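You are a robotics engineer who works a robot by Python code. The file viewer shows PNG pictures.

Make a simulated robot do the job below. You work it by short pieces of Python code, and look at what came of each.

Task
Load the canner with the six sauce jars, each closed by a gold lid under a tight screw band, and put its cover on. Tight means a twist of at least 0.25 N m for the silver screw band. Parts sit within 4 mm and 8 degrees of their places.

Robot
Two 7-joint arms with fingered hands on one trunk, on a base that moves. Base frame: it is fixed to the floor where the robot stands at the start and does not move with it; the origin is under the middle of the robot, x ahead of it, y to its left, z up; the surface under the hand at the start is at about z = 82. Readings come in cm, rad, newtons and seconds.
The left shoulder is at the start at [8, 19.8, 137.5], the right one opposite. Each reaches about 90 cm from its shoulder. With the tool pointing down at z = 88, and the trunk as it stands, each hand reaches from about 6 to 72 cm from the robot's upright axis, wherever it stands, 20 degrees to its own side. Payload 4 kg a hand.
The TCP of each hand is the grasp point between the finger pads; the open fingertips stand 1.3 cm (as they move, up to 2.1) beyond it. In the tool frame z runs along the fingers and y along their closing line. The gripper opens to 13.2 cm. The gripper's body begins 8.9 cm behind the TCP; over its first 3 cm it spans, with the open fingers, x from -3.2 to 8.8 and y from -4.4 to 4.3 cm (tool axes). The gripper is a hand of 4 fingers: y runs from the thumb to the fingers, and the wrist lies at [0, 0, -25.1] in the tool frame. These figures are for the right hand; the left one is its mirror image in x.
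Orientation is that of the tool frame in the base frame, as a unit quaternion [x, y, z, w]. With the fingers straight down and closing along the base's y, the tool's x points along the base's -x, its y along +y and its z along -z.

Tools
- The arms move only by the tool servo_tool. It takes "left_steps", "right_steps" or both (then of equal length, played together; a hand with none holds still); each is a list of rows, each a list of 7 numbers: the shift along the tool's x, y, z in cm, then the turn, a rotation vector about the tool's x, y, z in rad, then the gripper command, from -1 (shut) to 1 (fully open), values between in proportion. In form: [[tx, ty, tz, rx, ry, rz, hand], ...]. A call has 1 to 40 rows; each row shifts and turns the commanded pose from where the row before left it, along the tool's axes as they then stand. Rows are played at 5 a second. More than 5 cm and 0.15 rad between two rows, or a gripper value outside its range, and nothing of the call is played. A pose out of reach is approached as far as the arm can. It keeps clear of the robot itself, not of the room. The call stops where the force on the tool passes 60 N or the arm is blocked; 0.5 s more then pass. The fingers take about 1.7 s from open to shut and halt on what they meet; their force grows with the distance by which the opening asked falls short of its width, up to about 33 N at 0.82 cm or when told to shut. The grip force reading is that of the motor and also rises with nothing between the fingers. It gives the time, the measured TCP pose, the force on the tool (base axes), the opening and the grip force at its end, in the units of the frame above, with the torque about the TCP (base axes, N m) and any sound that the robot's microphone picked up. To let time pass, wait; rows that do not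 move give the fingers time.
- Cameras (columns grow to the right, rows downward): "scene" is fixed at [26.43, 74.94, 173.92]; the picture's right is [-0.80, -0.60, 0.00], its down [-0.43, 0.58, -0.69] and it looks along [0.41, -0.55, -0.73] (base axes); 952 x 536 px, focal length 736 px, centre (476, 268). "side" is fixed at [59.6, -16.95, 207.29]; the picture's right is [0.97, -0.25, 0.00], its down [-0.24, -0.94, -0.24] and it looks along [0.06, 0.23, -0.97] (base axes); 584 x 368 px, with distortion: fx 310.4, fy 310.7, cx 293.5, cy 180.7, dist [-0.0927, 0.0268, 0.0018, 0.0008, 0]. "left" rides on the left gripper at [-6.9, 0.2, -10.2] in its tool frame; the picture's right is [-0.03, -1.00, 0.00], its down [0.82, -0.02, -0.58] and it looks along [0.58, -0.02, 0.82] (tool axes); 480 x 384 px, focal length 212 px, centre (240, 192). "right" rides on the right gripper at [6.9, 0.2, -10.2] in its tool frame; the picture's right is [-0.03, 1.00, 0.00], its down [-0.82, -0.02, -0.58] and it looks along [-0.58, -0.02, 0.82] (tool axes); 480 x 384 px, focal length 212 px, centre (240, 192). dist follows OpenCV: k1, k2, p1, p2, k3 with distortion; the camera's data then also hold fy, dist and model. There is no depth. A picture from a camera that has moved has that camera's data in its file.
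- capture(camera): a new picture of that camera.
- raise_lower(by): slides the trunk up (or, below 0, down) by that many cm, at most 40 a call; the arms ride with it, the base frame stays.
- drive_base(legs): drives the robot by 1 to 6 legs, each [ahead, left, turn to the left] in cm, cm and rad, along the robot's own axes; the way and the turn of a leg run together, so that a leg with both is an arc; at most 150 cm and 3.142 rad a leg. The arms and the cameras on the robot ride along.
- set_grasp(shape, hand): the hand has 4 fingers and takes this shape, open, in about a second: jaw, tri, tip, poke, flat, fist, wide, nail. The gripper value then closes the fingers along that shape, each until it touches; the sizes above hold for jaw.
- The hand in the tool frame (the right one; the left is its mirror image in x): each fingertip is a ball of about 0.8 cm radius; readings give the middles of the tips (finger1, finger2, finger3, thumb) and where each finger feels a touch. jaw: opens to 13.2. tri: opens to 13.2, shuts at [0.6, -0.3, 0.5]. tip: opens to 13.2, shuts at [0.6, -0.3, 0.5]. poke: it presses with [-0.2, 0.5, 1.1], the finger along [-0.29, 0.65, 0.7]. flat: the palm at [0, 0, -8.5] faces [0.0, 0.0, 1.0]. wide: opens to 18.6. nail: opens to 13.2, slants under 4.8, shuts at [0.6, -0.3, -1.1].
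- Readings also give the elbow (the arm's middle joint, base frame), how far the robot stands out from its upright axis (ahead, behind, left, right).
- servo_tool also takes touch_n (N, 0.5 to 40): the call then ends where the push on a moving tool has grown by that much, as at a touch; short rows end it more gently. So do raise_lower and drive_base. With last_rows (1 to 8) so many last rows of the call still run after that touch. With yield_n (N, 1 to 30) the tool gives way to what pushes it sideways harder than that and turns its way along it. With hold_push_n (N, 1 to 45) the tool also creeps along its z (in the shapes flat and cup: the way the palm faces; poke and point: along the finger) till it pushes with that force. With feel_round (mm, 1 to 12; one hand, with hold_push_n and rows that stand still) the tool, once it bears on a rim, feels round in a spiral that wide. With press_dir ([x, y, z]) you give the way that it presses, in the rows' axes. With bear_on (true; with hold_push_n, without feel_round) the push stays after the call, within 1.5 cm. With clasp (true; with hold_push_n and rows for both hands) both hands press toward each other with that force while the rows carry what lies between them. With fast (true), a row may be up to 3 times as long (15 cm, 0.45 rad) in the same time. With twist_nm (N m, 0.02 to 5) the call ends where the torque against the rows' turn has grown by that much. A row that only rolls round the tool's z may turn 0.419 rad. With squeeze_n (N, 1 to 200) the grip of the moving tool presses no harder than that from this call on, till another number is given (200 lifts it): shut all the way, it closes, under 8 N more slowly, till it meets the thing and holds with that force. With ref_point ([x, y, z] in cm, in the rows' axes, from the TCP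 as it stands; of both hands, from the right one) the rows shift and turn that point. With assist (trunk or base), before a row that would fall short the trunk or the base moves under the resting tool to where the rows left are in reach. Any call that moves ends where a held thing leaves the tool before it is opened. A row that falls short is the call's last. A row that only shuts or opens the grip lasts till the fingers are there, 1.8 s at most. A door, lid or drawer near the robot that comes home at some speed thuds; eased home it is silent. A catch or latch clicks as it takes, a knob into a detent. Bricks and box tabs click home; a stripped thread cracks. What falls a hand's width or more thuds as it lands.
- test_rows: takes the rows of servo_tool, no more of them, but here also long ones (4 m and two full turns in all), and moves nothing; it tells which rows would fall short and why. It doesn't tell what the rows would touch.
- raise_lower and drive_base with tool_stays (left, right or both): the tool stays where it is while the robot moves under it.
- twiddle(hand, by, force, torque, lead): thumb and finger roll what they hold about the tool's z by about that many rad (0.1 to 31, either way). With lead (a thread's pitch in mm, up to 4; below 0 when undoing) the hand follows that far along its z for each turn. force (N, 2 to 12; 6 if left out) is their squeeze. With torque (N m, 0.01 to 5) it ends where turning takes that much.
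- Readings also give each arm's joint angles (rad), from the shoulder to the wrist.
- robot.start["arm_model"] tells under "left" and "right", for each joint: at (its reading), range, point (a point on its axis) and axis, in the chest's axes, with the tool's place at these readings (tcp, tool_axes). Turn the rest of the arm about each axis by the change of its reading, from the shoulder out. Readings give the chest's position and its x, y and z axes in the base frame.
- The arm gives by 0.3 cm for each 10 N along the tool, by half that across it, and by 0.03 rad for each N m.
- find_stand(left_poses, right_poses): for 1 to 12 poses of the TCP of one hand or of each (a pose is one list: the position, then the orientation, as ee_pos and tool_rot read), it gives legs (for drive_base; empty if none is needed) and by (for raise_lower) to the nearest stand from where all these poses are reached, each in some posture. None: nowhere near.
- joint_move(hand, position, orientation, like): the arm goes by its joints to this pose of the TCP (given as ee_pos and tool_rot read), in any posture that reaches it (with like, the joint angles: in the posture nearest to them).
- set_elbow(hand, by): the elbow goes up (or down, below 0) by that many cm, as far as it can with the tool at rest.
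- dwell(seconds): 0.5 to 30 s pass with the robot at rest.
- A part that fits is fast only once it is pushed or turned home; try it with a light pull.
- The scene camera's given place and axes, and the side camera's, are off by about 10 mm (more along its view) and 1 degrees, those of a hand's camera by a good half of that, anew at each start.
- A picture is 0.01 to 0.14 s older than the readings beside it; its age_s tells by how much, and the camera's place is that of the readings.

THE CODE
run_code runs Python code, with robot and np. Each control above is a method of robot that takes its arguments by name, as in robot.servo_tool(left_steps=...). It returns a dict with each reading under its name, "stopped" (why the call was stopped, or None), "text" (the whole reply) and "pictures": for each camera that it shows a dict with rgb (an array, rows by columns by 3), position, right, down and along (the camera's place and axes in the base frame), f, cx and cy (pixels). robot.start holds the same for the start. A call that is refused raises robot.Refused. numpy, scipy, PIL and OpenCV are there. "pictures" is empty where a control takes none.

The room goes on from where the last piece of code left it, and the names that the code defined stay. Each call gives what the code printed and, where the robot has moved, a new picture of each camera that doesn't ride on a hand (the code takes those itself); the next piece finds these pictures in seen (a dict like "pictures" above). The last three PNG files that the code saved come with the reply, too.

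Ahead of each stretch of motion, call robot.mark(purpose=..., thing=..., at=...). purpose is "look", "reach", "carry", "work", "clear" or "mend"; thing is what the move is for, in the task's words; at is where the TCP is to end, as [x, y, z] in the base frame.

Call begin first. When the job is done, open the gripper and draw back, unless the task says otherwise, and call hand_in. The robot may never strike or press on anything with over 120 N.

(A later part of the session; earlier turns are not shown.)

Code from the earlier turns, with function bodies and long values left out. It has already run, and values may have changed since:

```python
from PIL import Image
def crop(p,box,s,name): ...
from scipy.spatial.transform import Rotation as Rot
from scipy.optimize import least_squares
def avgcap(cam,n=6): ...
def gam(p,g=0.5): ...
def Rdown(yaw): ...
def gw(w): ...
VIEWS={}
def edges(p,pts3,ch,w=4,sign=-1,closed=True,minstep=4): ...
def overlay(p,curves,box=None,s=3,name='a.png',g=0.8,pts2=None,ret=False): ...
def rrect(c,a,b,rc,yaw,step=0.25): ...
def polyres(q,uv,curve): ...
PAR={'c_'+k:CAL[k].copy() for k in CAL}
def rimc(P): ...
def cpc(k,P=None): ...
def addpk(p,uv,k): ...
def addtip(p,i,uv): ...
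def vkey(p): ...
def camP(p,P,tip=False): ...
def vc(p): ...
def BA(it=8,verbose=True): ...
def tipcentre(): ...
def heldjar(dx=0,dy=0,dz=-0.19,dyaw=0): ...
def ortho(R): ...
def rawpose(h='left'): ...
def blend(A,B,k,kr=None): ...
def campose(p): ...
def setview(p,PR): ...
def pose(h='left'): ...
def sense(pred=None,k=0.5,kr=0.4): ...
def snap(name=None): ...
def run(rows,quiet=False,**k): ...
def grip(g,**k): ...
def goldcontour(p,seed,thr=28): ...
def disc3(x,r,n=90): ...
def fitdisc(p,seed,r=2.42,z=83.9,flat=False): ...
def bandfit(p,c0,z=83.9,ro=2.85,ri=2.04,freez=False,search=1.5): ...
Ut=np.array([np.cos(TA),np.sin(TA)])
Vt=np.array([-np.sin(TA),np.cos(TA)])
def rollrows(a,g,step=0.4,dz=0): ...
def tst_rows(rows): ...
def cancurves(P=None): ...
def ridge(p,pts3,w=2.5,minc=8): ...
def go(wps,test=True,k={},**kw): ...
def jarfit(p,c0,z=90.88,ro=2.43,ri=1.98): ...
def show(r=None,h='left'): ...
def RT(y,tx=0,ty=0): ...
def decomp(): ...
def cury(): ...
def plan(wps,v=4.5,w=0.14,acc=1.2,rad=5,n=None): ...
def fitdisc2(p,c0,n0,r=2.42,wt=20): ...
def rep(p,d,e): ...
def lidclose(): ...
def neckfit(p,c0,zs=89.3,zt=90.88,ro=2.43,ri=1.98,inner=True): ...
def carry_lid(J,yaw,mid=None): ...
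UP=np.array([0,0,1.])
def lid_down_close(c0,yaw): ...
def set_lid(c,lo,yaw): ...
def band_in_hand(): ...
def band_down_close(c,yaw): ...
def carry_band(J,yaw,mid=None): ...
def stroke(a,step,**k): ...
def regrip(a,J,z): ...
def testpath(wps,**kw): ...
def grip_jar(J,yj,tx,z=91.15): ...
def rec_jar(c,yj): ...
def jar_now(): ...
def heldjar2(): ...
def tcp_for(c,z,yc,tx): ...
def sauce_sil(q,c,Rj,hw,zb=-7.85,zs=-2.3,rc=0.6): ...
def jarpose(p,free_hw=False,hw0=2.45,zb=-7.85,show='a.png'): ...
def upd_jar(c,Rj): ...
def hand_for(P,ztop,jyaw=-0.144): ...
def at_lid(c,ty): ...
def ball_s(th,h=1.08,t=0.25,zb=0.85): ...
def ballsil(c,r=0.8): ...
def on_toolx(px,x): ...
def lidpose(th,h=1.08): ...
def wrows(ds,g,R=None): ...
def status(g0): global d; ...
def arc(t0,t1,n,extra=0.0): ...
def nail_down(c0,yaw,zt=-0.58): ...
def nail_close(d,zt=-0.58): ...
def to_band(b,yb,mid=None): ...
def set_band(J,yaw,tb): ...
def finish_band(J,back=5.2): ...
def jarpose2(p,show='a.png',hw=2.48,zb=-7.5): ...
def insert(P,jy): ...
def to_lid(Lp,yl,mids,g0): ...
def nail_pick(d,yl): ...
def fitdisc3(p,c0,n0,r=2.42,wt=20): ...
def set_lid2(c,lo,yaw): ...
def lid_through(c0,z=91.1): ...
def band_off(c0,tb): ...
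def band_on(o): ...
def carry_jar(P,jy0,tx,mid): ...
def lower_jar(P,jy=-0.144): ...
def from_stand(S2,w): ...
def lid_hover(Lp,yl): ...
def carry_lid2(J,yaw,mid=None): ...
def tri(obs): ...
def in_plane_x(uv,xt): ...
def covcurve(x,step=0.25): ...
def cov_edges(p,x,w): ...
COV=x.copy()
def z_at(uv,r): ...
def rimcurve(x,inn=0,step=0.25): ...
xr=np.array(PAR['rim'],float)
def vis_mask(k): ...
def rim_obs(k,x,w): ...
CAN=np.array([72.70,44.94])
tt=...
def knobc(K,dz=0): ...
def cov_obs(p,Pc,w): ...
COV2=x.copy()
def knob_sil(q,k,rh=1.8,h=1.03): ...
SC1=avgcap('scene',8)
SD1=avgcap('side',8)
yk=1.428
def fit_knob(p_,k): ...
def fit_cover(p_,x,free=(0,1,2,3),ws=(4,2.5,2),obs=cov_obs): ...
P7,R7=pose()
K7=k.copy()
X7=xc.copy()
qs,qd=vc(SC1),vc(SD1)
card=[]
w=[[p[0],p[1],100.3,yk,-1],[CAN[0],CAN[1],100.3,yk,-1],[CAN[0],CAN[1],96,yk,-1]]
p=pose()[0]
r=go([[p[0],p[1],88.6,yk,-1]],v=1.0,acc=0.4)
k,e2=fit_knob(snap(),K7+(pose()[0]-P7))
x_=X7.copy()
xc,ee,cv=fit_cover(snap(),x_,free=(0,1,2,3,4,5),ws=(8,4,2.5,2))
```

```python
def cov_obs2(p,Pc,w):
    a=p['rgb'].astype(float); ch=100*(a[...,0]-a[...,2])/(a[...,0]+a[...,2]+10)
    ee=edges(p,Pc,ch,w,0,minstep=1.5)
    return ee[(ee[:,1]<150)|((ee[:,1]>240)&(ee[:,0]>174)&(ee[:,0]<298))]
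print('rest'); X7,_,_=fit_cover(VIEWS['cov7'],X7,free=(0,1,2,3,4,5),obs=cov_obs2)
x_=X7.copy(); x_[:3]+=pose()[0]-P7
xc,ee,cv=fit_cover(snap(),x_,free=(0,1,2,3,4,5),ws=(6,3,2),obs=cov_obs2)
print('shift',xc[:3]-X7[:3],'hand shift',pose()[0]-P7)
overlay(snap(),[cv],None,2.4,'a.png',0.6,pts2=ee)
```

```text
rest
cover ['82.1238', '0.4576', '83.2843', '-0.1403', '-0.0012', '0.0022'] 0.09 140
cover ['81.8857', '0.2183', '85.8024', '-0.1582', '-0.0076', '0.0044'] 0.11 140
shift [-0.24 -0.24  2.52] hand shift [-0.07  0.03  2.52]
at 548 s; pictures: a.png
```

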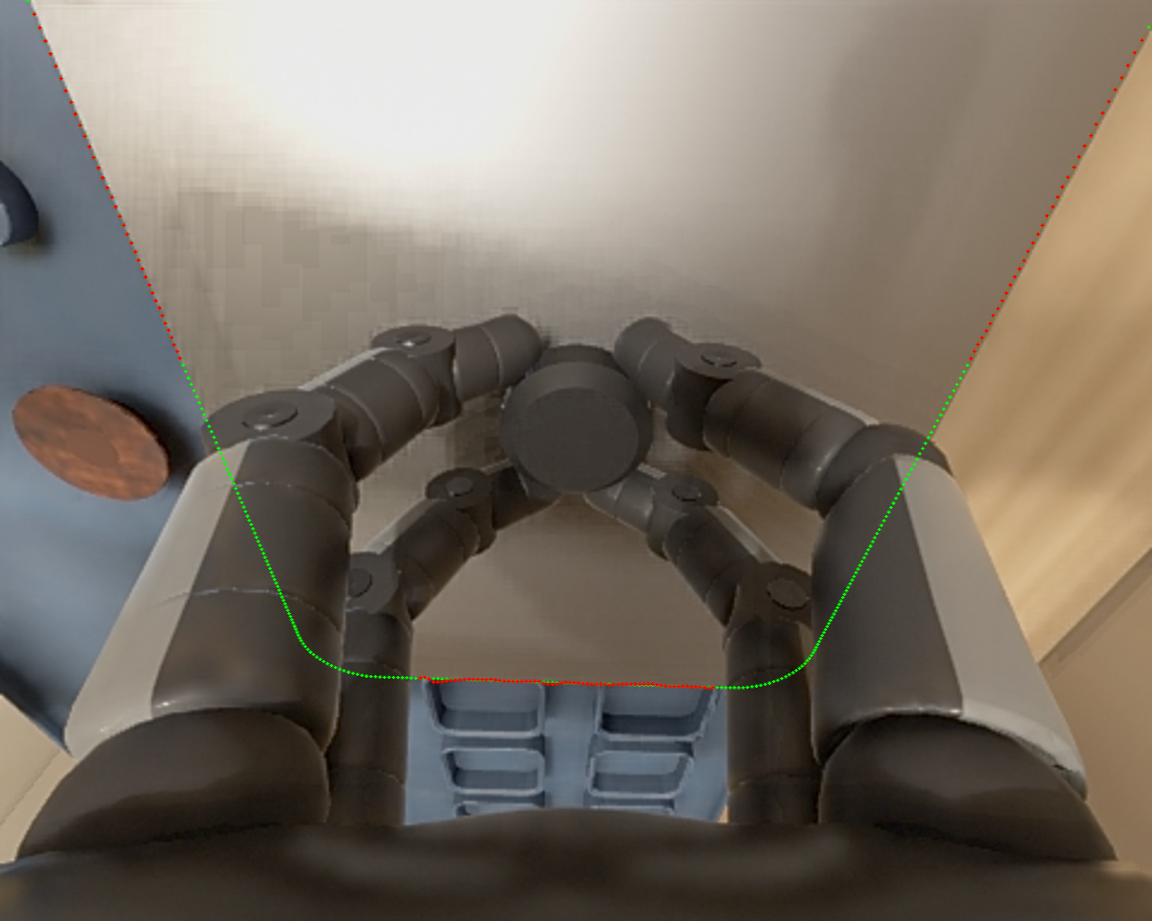

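```python
p,R=pose(); y=cury()+(-0.144+0.158)
t=CAN-(Rdown(y)@[-0.04,-0.0,0])[:2]
r=go([[p[0],p[1],100.3,y,-1],[t[0],t[1],100.3,y,-1],[t[0],t[1],98.4,y,-1]],v=3.2,acc=0.45,rad=[6,1.8])
print(r['left_fingertips'],r.get('left_touch'),r['left_wrist_torque'])
p2,R2=pose()
k,e2=fit_knob(snap(),k+(p2-p))
x_=xc.copy(); x_[:3]+=p2-p; x_[3]+=0.014
xc,ee,cv=fit_cover(snap(),x_,free=(0,1,2,3,4,5),ws=(6,3,2),obs=cov_obs2)
overlay(snap(),[cv]+knobc(k[:2],k[2]-86.22),None,2.4,'a.png',0.6,pts2=ee)
```

```text
t554.1 pos [72.71 44.9  98.28] yaw 1.441 z [ 0.2 -0.1] F [-1.0, -0.2, -5.1] Tz -0.01 w 1.58 gf 17.8 q7 -1.676 touch [0.36, 0.29, 0.4, 0.36]
[[-1.76, 1.55, 0.42], [1.83, 0.72, 0.36], [1.83, -0.88, 0.38], [-1.89, -1.6, 0.38]] [[-1.59, 1.19, 0.36], [1.38, 0.6, 0.29], [1.45, -0.72, 0.4], [-1.45, -1.29, 0.36]] [0.03, 0.01, -0.01]
knob [72.78 45.01 98.48] 0.14 41 in tool [-0.11 -0.05 -0.2 ]
cover ['72.7946', '44.9217', '95.5886', '-0.1731', '-0.0188', '0.0161'] 0.11 137
at 554 s; pictures: scene, side, a.png
```

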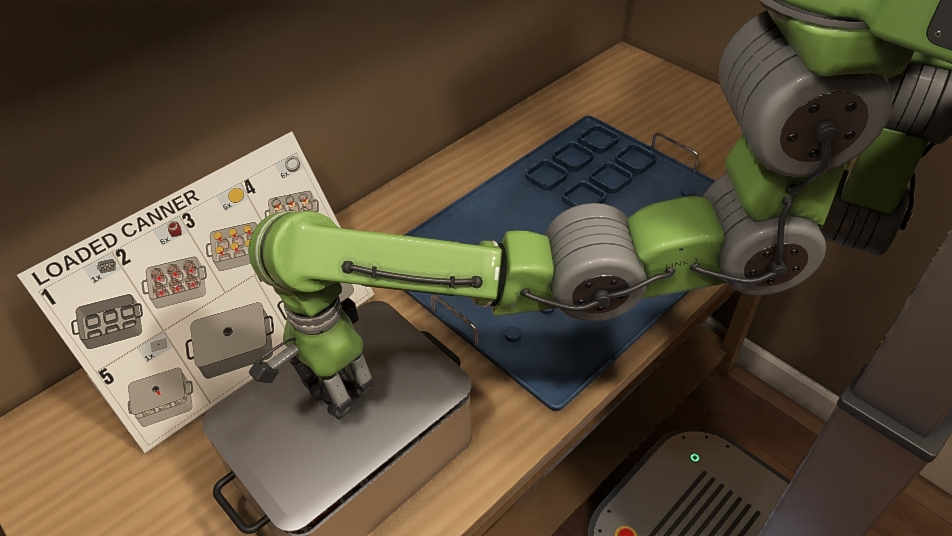

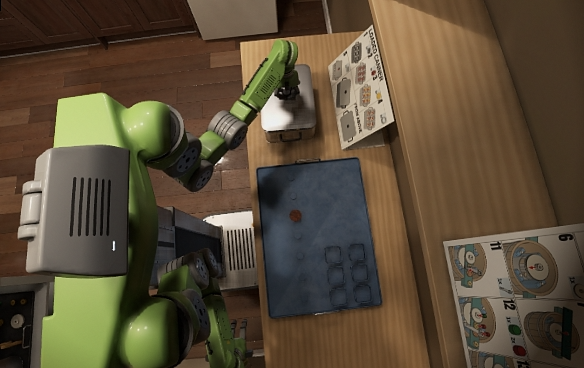

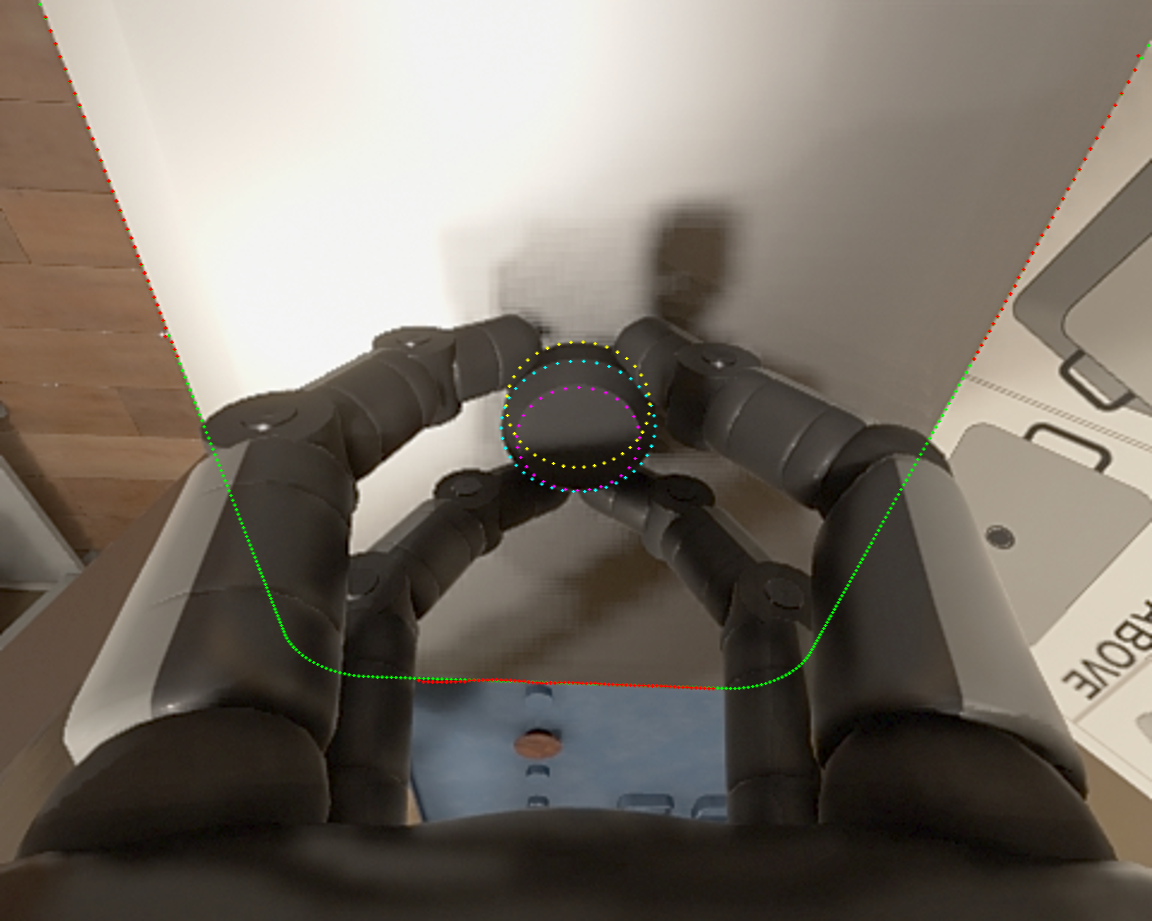

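```python
snap('cov8'); P8,R8=pose()
SC2=dict(seen['scene']); SC2['cam']='scene'; SD2=dict(seen['side']); SD2['cam']='side'
# rim as each fixed camera sees it (before the cover came)
RIMC={}
for nm,p_ in (('scene',SC1),('side',SD1)):
    a=p_['rgb'].astype(float); ch=100*(a[...,0]-a[...,2])/(a[...,0]+a[...,2]+10); q=vc(p_); x=np.r_[CAN,93.38,xr[3:]]
    for w in (2.5,1.6):
        eo=edges(p_,rimcurve(x,-0.15,0.3),ch,w,1,minstep=1.5); ei=edges(p_,rimcurve(x,0.15,0.3),a.mean(2),w,1,minstep=6) if nm=='scene' else np.zeros((0,2))
        def F(y):
            xx=np.r_[y[:2],93.38,y[2],xr[4:]]
            return np.r_[polyres(q,eo,rimcurve(xx,-0.15-y[3],0.15)),polyres(q,ei,rimcurve(xx,0.15+y[3],0.15)) if len(ei) else []]
        s=least_squares(F,np.r_[x[:2],x[3],1e-3],loss='cauchy',f_scale=0.3,jac='3-point'); x=np.r_[s.x[:2],93.38,s.x[2],xr[4:]]
    print(nm,['%.4f'%v for v in s.x],'%.2f'%np.median(abs(s.fun)),len(eo),len(ei)); RIMC[nm]=x
def cur6(x,step=0.2):
    Rc=Rot.from_rotvec([x[4],x[5],0]).as_matrix()
    return rrect([0,0,0],COV[4],COV[5],COV[6],x[3],step)@Rc.T+x[:3]
off={nm:np.r_[RIMC[nm][:2]-CAN,0,RIMC[nm][3]+0.144,0,0] for nm in RIMC}
overlay(SC2,[cur6(xc+off['scene'],0.4),rimcurve(RIMC['scene'],-0.15,0.4)],(190,290,490,536),4,'a.png',0.7)
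overlay(SD2,[cur6(xc+off['side'],0.6)],(245,50,330,150),10,'b.png',0.7)
```

```text
scene ['72.8476', '45.0559', '-0.1463', '-0.0033'] 0.30 308 306
side ['72.7572', '45.2520', '-0.1400', '0.2909'] 0.15 301 0
at 554 s; pictures: a.png, b.png
```

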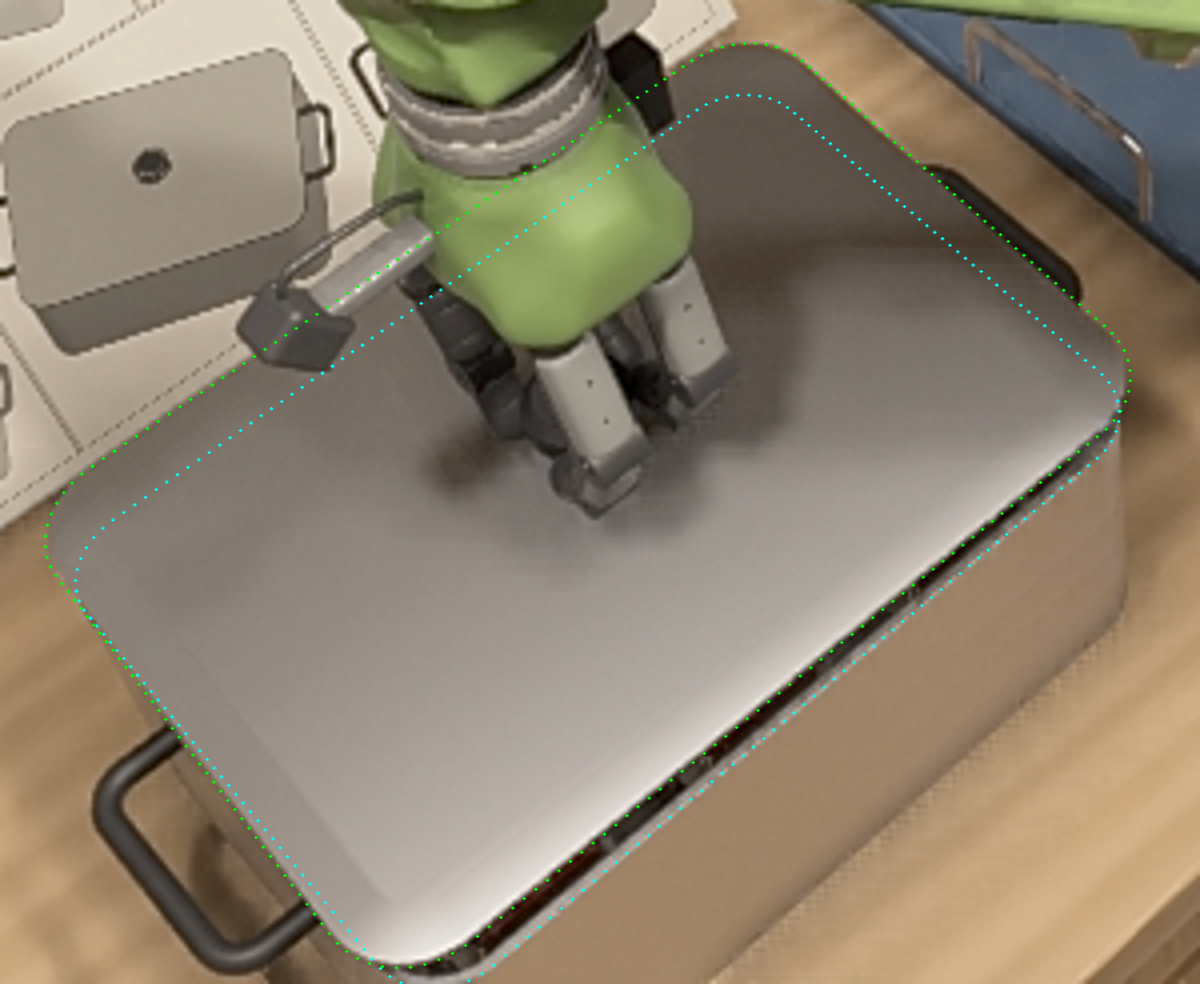

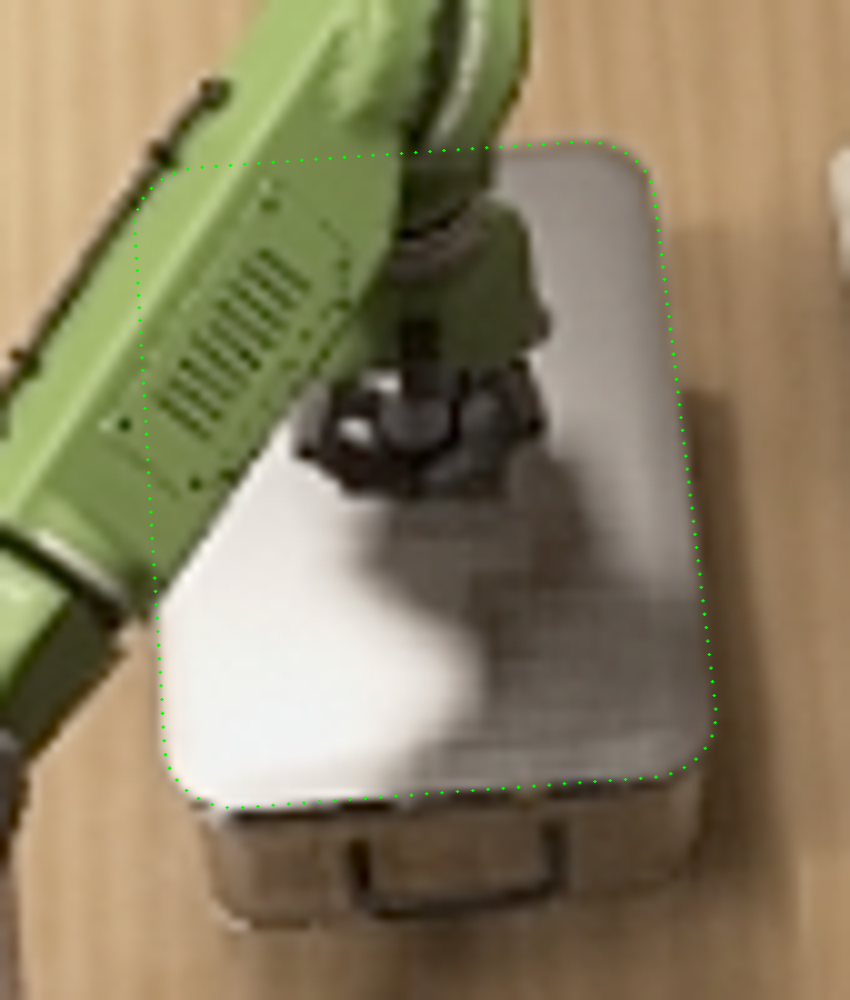

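```python
def fixed_obs(p_,Pc,w,nm):
    a=p_['rgb'].astype(float); lum=a.mean(2); ch=100*(a[...,0]-a[...,2])/(a[...,0]+a[...,2]+10)
    gr=(a[...,1]-a[...,0])>5
    from scipy.ndimage import binary_dilation
    gm=binary_dilation(gr,iterations=6)
    if nm=='scene':
        e1=edges(p_,Pc,lum,w,0,minstep=5)
    else:
        e1=edges(p_,Pc,lum,w,0,minstep=8)
    i=np.round(e1).astype(int); return e1[~gm[i[:,1],i[:,0]]]
def joint_cover(hp,sc,sd,x,ws=(2.5,1.5),wside=0.5):
    x=np.array(x,float); b=np.zeros(2)
    for w in ws:
        eh=cov_obs2(hp,cur6(x),w+1) if hp is not None else np.zeros((0,2))
        es=fixed_obs(sc,cur6(x+off['scene'],0.3),w,'scene'); ed=fixed_obs(sd,cur6(x+off['side'],0.5),w,'side')
        def F(y):
            rh=polyres(vc(hp),eh,cur6(y[:6]+np.r_[y[8:11],0,0,0],0.15)) if hp is not None else []
            return np.r_[rh,polyres(vc(sc),es,cur6(y[:6]+off['scene'],0.15))+y[6],wside*(polyres(vc(sd),ed,cur6(y[:6]+off['side'],0.15))+y[7]),y[8:11]*10,y[6:8]*2]
        s=least_squares(F,np.r_[x,b,0,0,0]+1e-6,loss='cauchy',f_scale=0.3,jac='3-point',x_scale=[1,1,1,.07,.07,.07,1,1,1,1,1]); x=s.x[:6]; b=s.x[6:8]
    print('joint',['%.4f'%v for v in s.x],'%.2f'%np.median(abs(s.fun)),len(eh),len(es),len(ed),'off u %.2f v %.2f'%((x[:2]-CAN)@Ut[:2],(x[:2]-CAN)@Vt[:2]))
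    return x,es,ed
xj,es,ed=joint_cover(VIEWS['cov8'],SC2,SD2,xc)
xf,_,_=joint_cover(None,SC2,SD2,xc)
overlay(SC2,[cur6(xj+off['scene'],0.4)],(190,290,490,536),4,'a.png',0.7,pts2=es)
print(P8, decomp())
```

```text
joint ['72.8460', '44.8932', '95.6350', '-0.1736', '-0.0171', '0.0081', '-0.4800', '-0.1078', '-0.1170', '-0.0009', '-0.0502'] 0.10 117 281 111 off u 0.15 v -0.02
joint ['72.8205', '44.9088', '95.6858', '-0.1731', '-0.0168', '0.0063', '-0.5638', '-0.0788', '0.0000', '0.0000', '0.0000'] 0.09 0 282 111 off u 0.12 v -0.01
[72.71 44.9  98.28] (np.float64(1.4408308451270746), np.float64(0.002155936746433884), np.float64(0.0010835729345534117))
at 554 s; pictures: a.png
```

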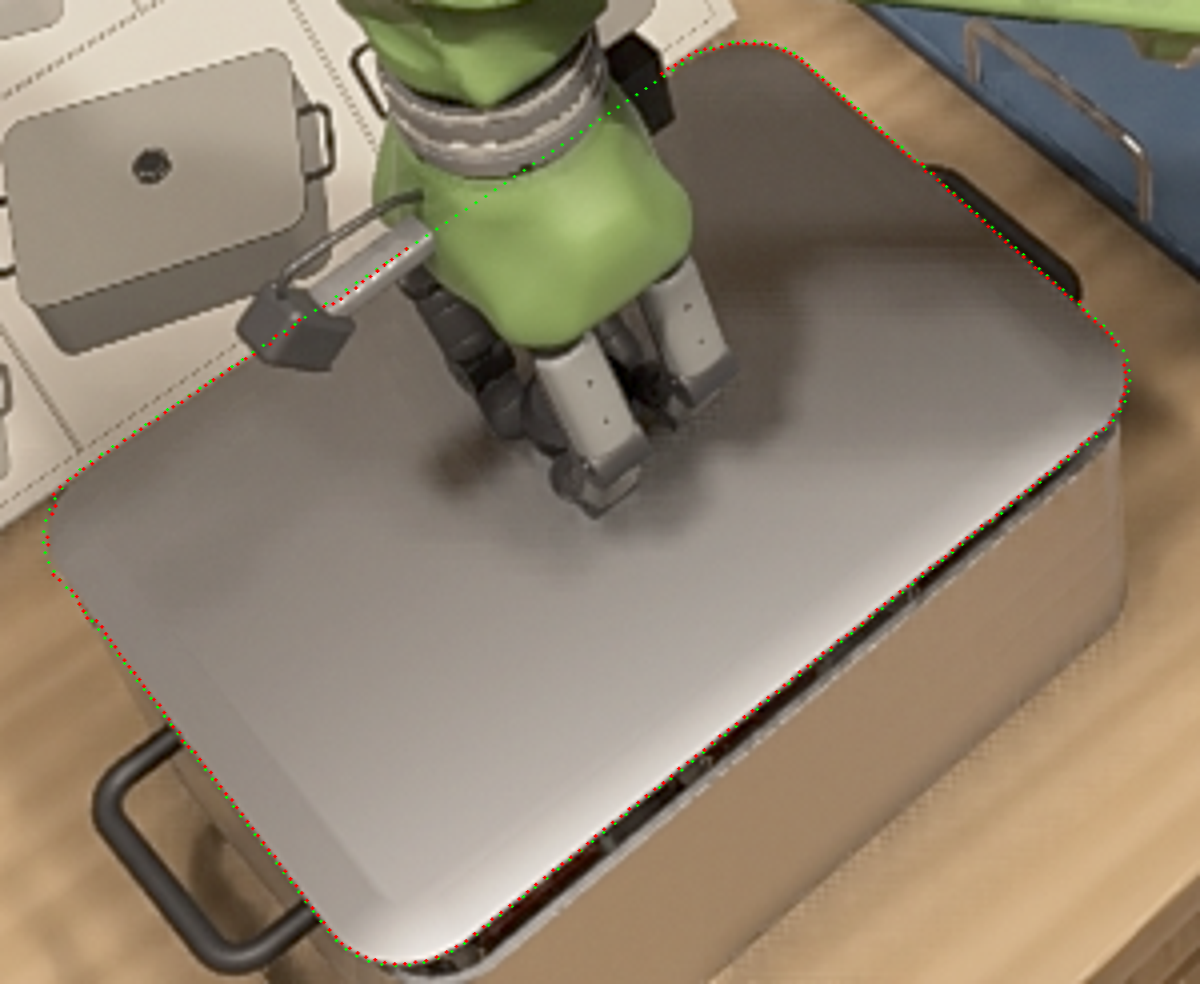

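```python
print(PAR['floor'])
def cover_target(xj,zc):
    p,R=pose(); Rc=Rot.from_rotvec([xj[4],xj[5],0]).as_matrix()@Rot.from_euler('z',xj[3]).as_matrix()
    D=Rot.from_euler('z',-0.144).as_matrix()@Rc.T
    Rn=D@R; pn=np.r_[CAN,zc]+D@(p-xj[:3])
    s=least_squares(lambda y:Rot.from_matrix(RT(*y).T@Rn).as_rotvec(),np.array(decomp(),float))
    return [pn[0],pn[1],pn[2],s.x[0],-1,s.x[1],s.x[2]]
xa=xj.copy(); xa[:2]=0.5*(xj[:2]+xc[:2])
w=cover_target(xa,94.75); print(np.round(w,4))
r=go([w],v=0.3,w=0.012,acc=0.3,k=dict(touch_n=3))
x_=np.r_[CAN,94.75,-0.144,0,0]
sc=robot.capture(camera='scene')['pictures']['scene']; sc['cam']='scene'; sd=robot.capture(camera='side')['pictures']['side']; sd['cam']='side'
xc,ee,cv=fit_cover(snap(),x_,free=(0,1,2,3,4,5),ws=(5,3,2),obs=cov_obs2)
xj,es,ed=joint_cover(snap(),sc,sd,x_)
print(r['left_fingertips'])
overlay(sc,[cur6(xj+off['scene'],0.4),rimcurve(RIMC['scene'],-0.15,0.4)],(190,290,490,536),4,'a.png',0.7)
```

```text
[82.58]
[72.57 44.88 97.39  1.47 -1.    0.01 -0.02]
t555.4 pos [72.6  44.86 97.35] yaw 1.469 z [0.9 1.6] F [-0.7, 0.0, -5.7] Tz -0.04 w 1.58 gf 18.2 q7 -1.621 touch [0.41, 0.35, 0.46, 0.4]
cover ['72.6593', '44.9560', '94.6448', '-0.1476', '0.0004', '0.0049'] 0.11 138
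joint ['72.6557', '44.9289', '94.8025', '-0.1474', '0.0005', '0.0077', '-0.6881', '-0.0713', '0.0080', '0.0175', '-0.1348'] 0.09 124 242 106 off u -0.04 v -0.02
[[-1.79, 1.47, 0.38], [1.83, 0.72, 0.36], [1.83, -0.88, 0.38], [-1.89, -1.6, 0.38]]
at 555 s; pictures: scene, side, a.png
```

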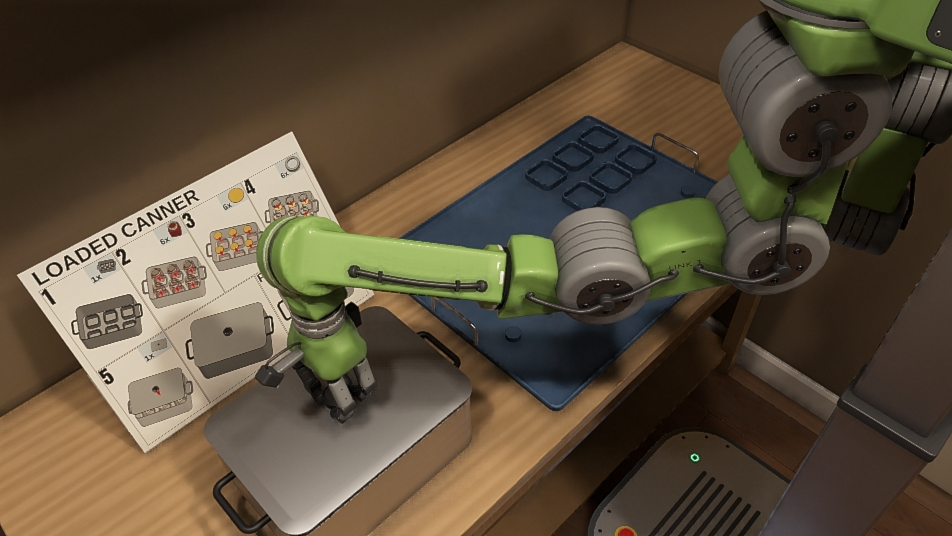

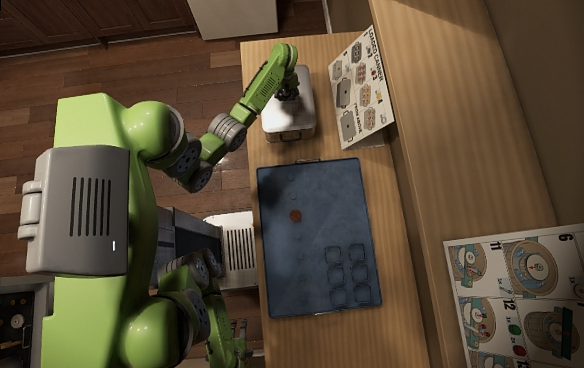

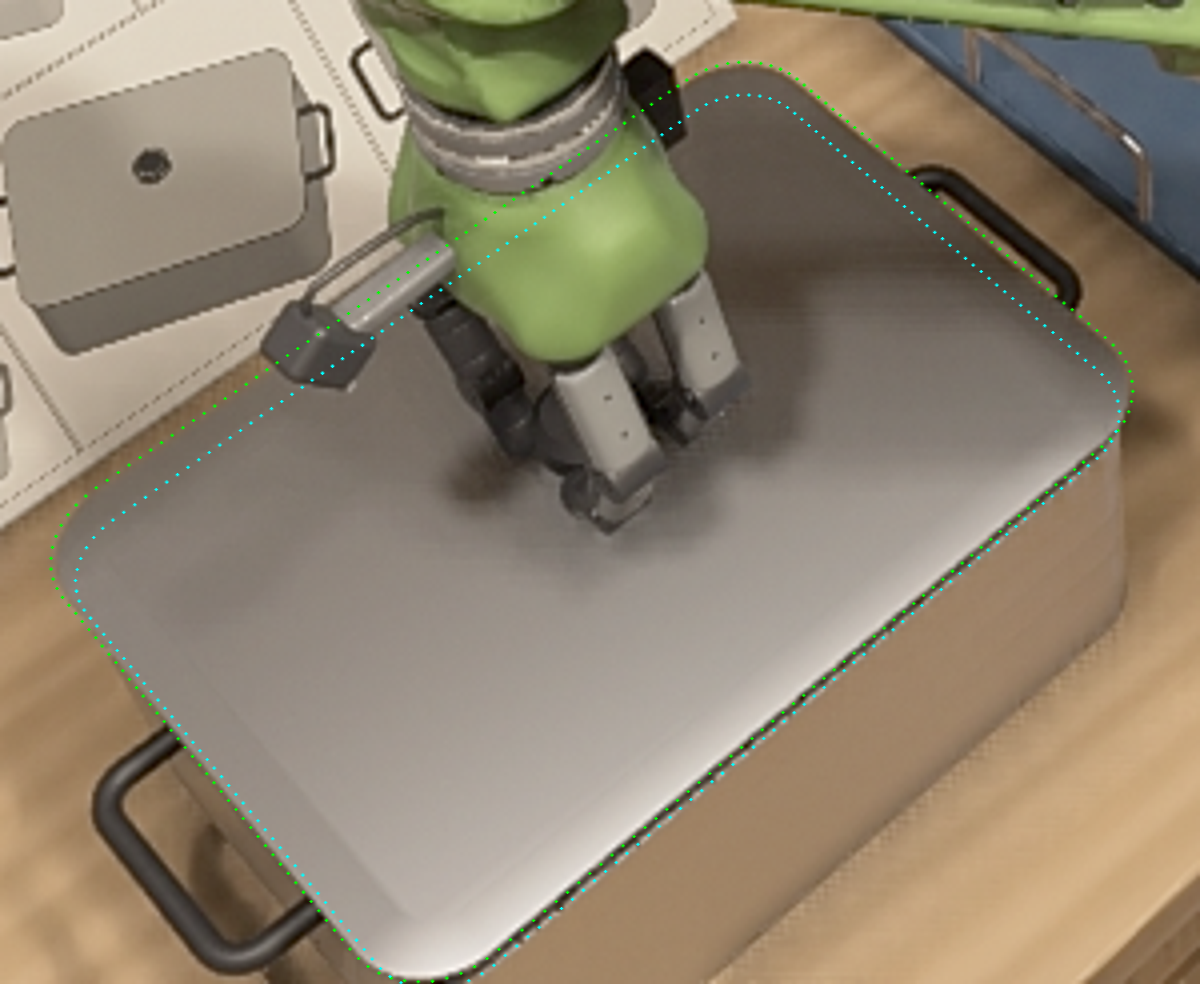

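```python
xa=xj.copy(); xa[2]=94.7; xa[5]=0.005
w1=cover_target(xa,94.4); w2=list(w1); w2[2]-=1.35
r=go([w1,w2],v=0.2,w=0.012,acc=0.3,rad=0.1,k=dict(touch_n=7))
x_=np.r_[CAN,94.7+pose()[0][2]-97.35,-0.144,0,0]
sc=robot.capture(camera='scene')['pictures']['scene']; sc['cam']='scene'; sd=robot.capture(camera='side')['pictures']['side']; sd['cam']='side'
xc,ee,cv=fit_cover(snap(),x_,free=(0,1,2,3,4,5),ws=(5,3,2),obs=cov_obs2)
xj,es,ed=joint_cover(snap(),sc,sd,x_)
print(r['left_wrist_torque'],r['text'][:600])
overlay(sc,[cur6(xj+off['scene'],0.4)],(190,290,490,536),4,'a.png',0.7)
```

```text
t557.7 pos [72.5  44.83 96.04] yaw 1.476 z [1.9 1.3] F [1.4, 1.8, 0.2] Tz 0.0 w 1.57 gf 17.8 q7 -1.587 touch [0.39, 0.25, 0.43, 0.37]
cover ['72.2294', '44.9387', '93.5335', '-0.1439', '-0.0108', '-0.0502'] 0.13 131
joint ['72.6758', '45.0067', '93.5517', '-0.1435', '-0.0043', '0.0031', '-0.8082', '-0.0430', '0.0979', '0.2071', '0.0162'] 0.09 134 271 105 off u -0.03 v 0.06
[-0.04, 0.03, 0.0] time: 557.7
left_ee_pos: [72.53, 44.76, 96.09]
left_tool_rot: [-0.673, 0.74, -0.003, 0.011]
left_force: [1.4, 1.8, 0.2]
left_wrist_torque: [-0.04, 0.03, 0.0]
left_width: 1.57
left_grasp_force: 17.8
left_shape: jaw
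left_fingertips: [[-1.79, 1.47, 0.38], [1.83, 0.72, 0.36], [1.83, -0.88, 0.38], [-1.89, -1.6, 0.38]]
left_touch: [[-1.56, 1.22, 0.39], [1.44, 0.56, 0.25], [1.36, -0.73, 0.43], [-1.55, -1.31, 0.37]]
left_joint angles: [0.838, -0.07, 1.14, 0.724, 2.36, 2.213, -1.587]
left_elbow: [48.97, 24.59, 118.1]
right_ee_pos: [34.77, -41.04, 94.1]
right_tool_rot: [0.066, 0.998, 0.0, -0.001]
right_
at 558 s; pictures: scene, side, a.png
```

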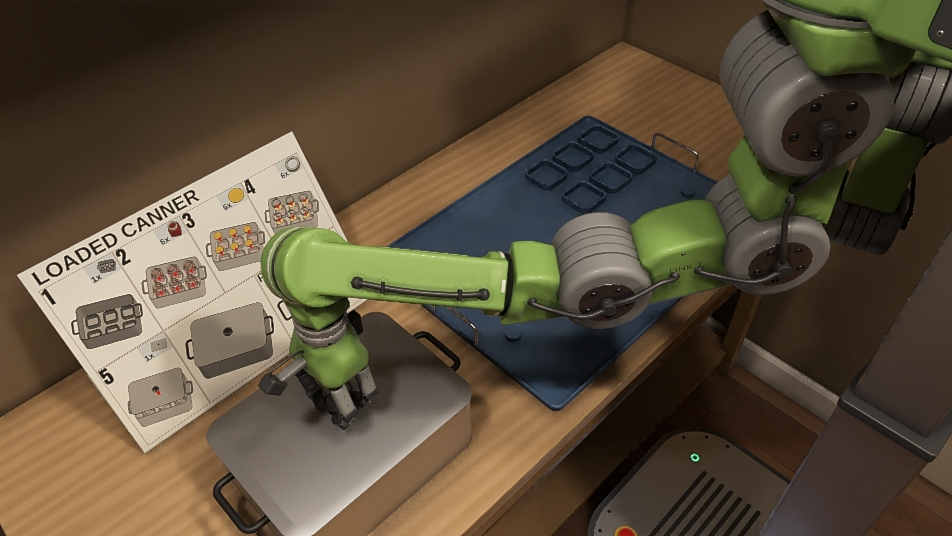

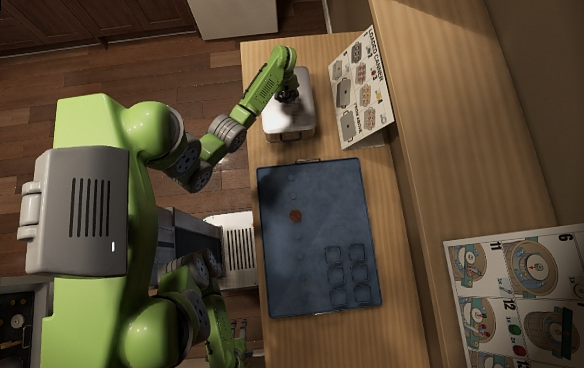

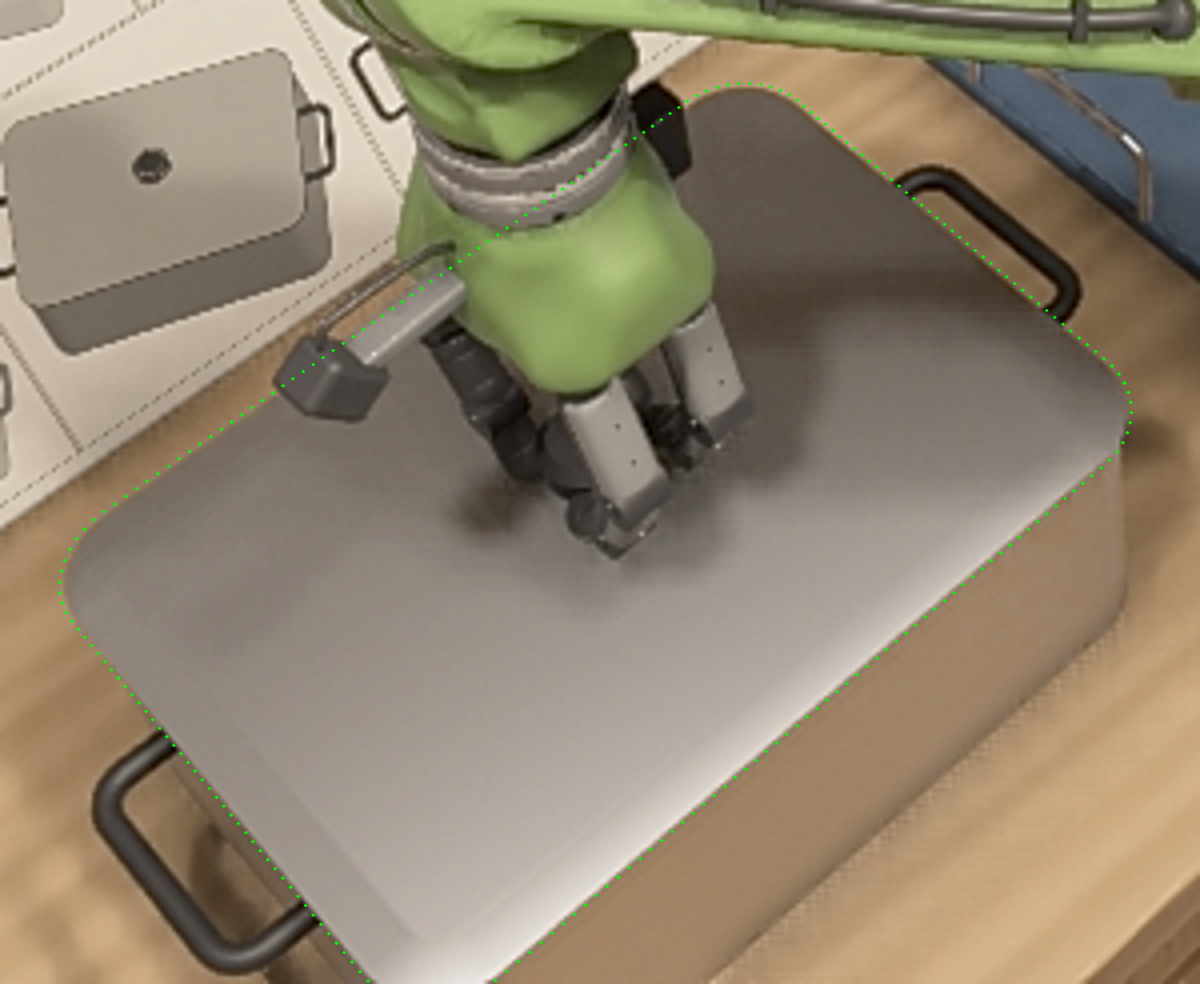

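```python
p0=pose()[0].copy()
robot.mark(purpose='work',thing='cover, pressed home on the canner',at=[float(p0[0]),float(p0[1]),float(p0[2]-0.2)])
r=run(wrows([-0.12*UP]*7,-1.0),touch_n=11)
print('sank',p0-pose()[0])
x_=np.r_[CAN,93.5,-0.144,0,0]
sc=robot.capture(camera='scene')['pictures']['scene']; sc['cam']='scene'; sd=robot.capture(camera='side')['pictures']['side']; sd['cam']='side'
xf,es,ed=joint_cover(None,sc,sd,x_)
print(r['left_wrist_torque'],[l for l in r['text'].split('\n') if 'sound' in l.lower() or 'click' in l.lower()])
```

```text
t559.7 pos [72.55 44.83 96.07] yaw 1.475 z [2.3 1.3] F [0.0, 0.7, -1.7] Tz 0.06 w 1.54 gf 18.0 q7 -1.574 touch [0.38, 0.27, 0.45, 0.39]
   > stopped in row 7 (left hand): the force on the tool changed by as much as was asked; the commanded pose now lies on the row's line
sank [-0.05  0.   -0.03]
joint ['72.7038', '44.9767', '93.5009', '-0.1440', '-0.0051', '0.0031', '-0.7663', '-0.0585', '0.0000', '0.0000', '0.0000'] 0.09 0 276 109 off u -0.00 v 0.04
[-0.04, 0.02, 0.06] []
at 560 s; pictures: scene, side
```

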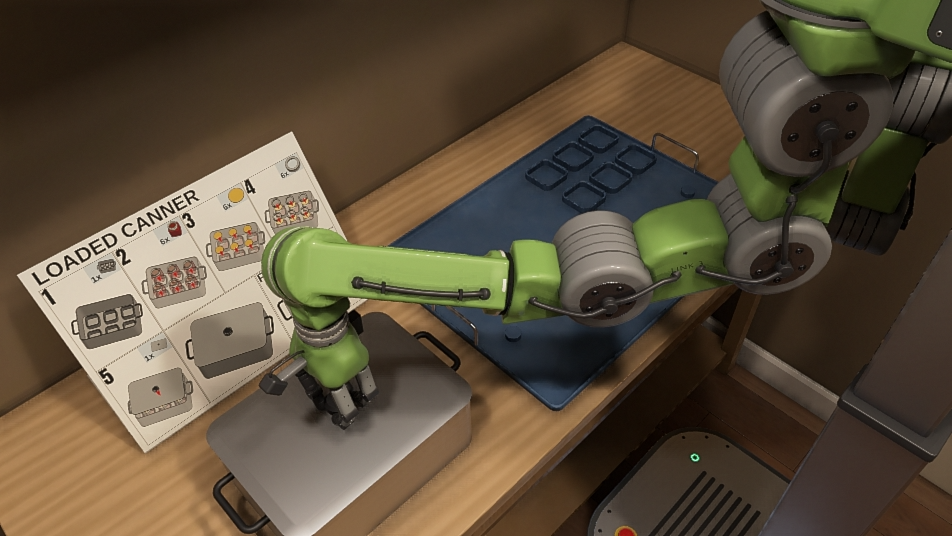

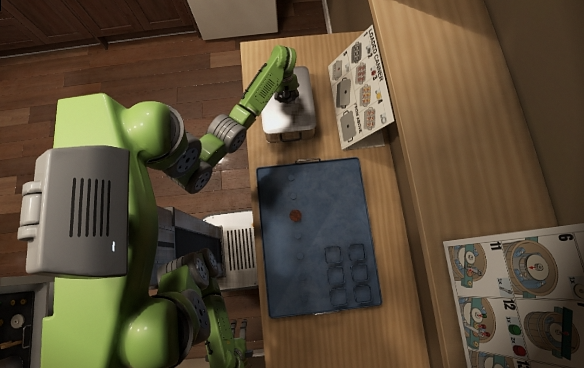

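```python
p=pose()[0]; y,tx,ty=decomp(); end=[74.0,24.0,110.0]
w=[[p[0],p[1],101.0,y,gw(7),tx,ty],[p[0],p[1],108.0,y,gw(10),0,0],[*end,y,1.0,0,0]]
tt=testpath(w,rad=[0.5,6]); print(tt); assert 'every' in tt
robot.mark(purpose='clear',thing='cover, now on the canner',at=end)
r=grip(gw(4.5))
assert r['left_width']>3.8
p=pose()[0]; w[0][:2]=p[:2]; w[1][:2]=p[:2]
r=go(w,v=3.5,acc=0.7,rad=[0.5,6])
sc=avgcap('scene',6); sc['cam']='scene'; sd=avgcap('side',6); sd['cam']='side'
xf,es,ed=joint_cover(None,sc,sd,np.r_[CAN,93.5,-0.144,0,0])
crop(gam(sc,0.8),(190,290,490,536),4,'a.png'); crop(gam(sd,0.8),(235,40,345,160),8,'b.png')
Image.fromarray(gam(snap(),0.8)).resize((960,768),Image.BICUBIC).save('c.png')
```

```text
[(1, [72.5, 44.8, 97.0]), (2, [72.5, 44.8, 99.2]), (3, [72.5, 44.8, 102.4]), (4, [72.6, 44.7, 105.6]), (5, [72.7, 42.7, 107.6]), (6, [73.0, 38.9, 108.6]), (7, [73.3, 34.6, 109.0]), (8, [73.6, 30.3, 109.4]), (9, [73.8, 27.1, 109.7]), (10, [73.9, 25.0, 109.9]), (11, [74.0, 24.0, 110.0])]
left hand would fall short: row 8, 9, 10 (row 8: joint 3, 6 at its end (1 is at the shoulder); short by 1.6 cm and 0.0 rad; no clear posture reaches the last pose from here; it does with the base -7.1 cm ahead and 7.1 to the left; it does with the tool turned by [-0.017, -0.262, 0.0] rad about the b
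Traceback (most recent call last):
  File "code209", line 3, in <module>
    tt=testpath(w,rad=[0.5,6]); print(tt); assert 'every' in tt
                                                  ^^^^^^^^^^^^^
AssertionError
at 560 s; pictures: scene, side
```

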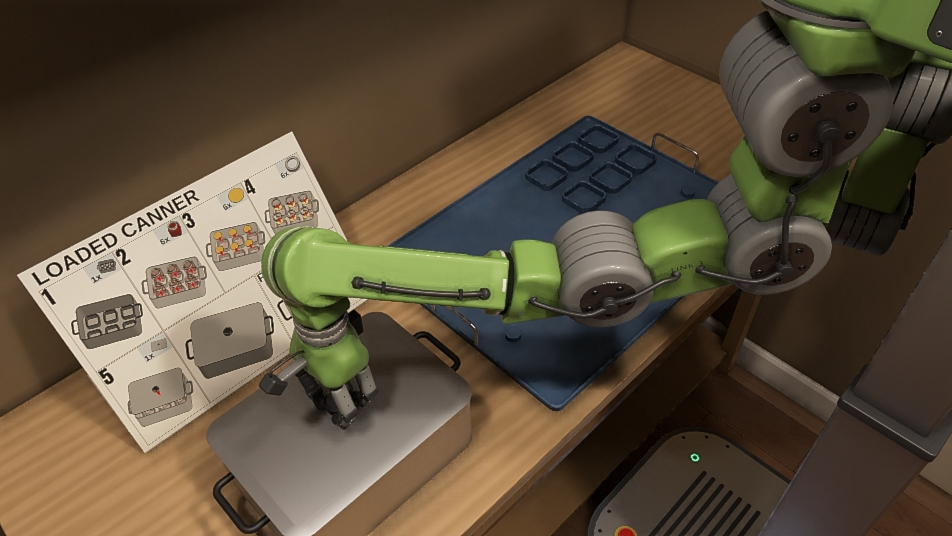

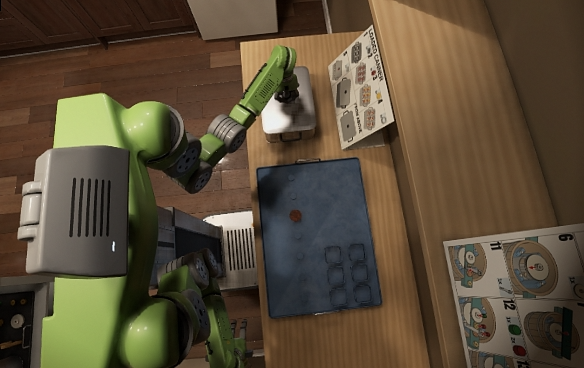

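```python
p=pose()[0]; y,tx,ty=decomp(); ok=None
for end,zz,tye in [([80.0,16.0,105.0],104.5,0),([81.0,14.0,103.5],103.5,0),([72.6,44.8,110.0],106,0)]:
    w=[[p[0],p[1],100.0,y,gw(7),tx,ty],[p[0],p[1],zz,y,gw(9),0,0],[*end,y,1.0,0,tye]]
    tt=testpath(w,rad=[0.5,4]); print(end,tt[:120])
    if 'every' in tt: ok=(end,w); break
assert ok
end,w=ok
robot.mark(purpose='clear',thing='cover, now on the canner',at=end)
r=grip(gw(4.5))
assert r['left_width']>3.8
p=pose()[0]; w[0][:2]=p[:2]; w[1][:2]=p[:2]
r=go(w,v=3.5,acc=0.7,rad=[0.5,4])
sc=avgcap('scene',6); sc['cam']='scene'; sd=avgcap('side',6); sd['cam']='side'
xf,es,ed=joint_cover(None,sc,sd,np.r_[CAN,93.5,-0.144,0,0])
crop(gam(sc,0.8),(190,290,490,536),4,'a.png'); crop(gam(sd,0.8),(235,40,345,160),8,'b.png')
```

```text
[80.0, 16.0, 105.0] every row is in reach
t561.7 pos [72.55 44.82 96.07] yaw 1.476 z [2.3 1.5] F [0.0, 0.3, 0.2] Tz 0.0 w 4.37 gf 0.0 q7 -1.573 touch None
t565.9 pos [ 80.04  16.05 104.62] yaw 1.478 z [-1.2  0.1] F [-0.8, 0.0, -0.1] Tz 0.03 w 13.19 gf 0.1 q7 -1.236 touch None
joint ['72.6940', '45.0231', '93.5552', '-0.1469', '-0.0054', '0.0037', '-0.8161', '-0.1376', '0.0000', '0.0000', '0.0000'] 0.06 0 305 125 off u -0.02 v 0.08
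at 566 s; pictures: scene, side, a.png, b.png
```

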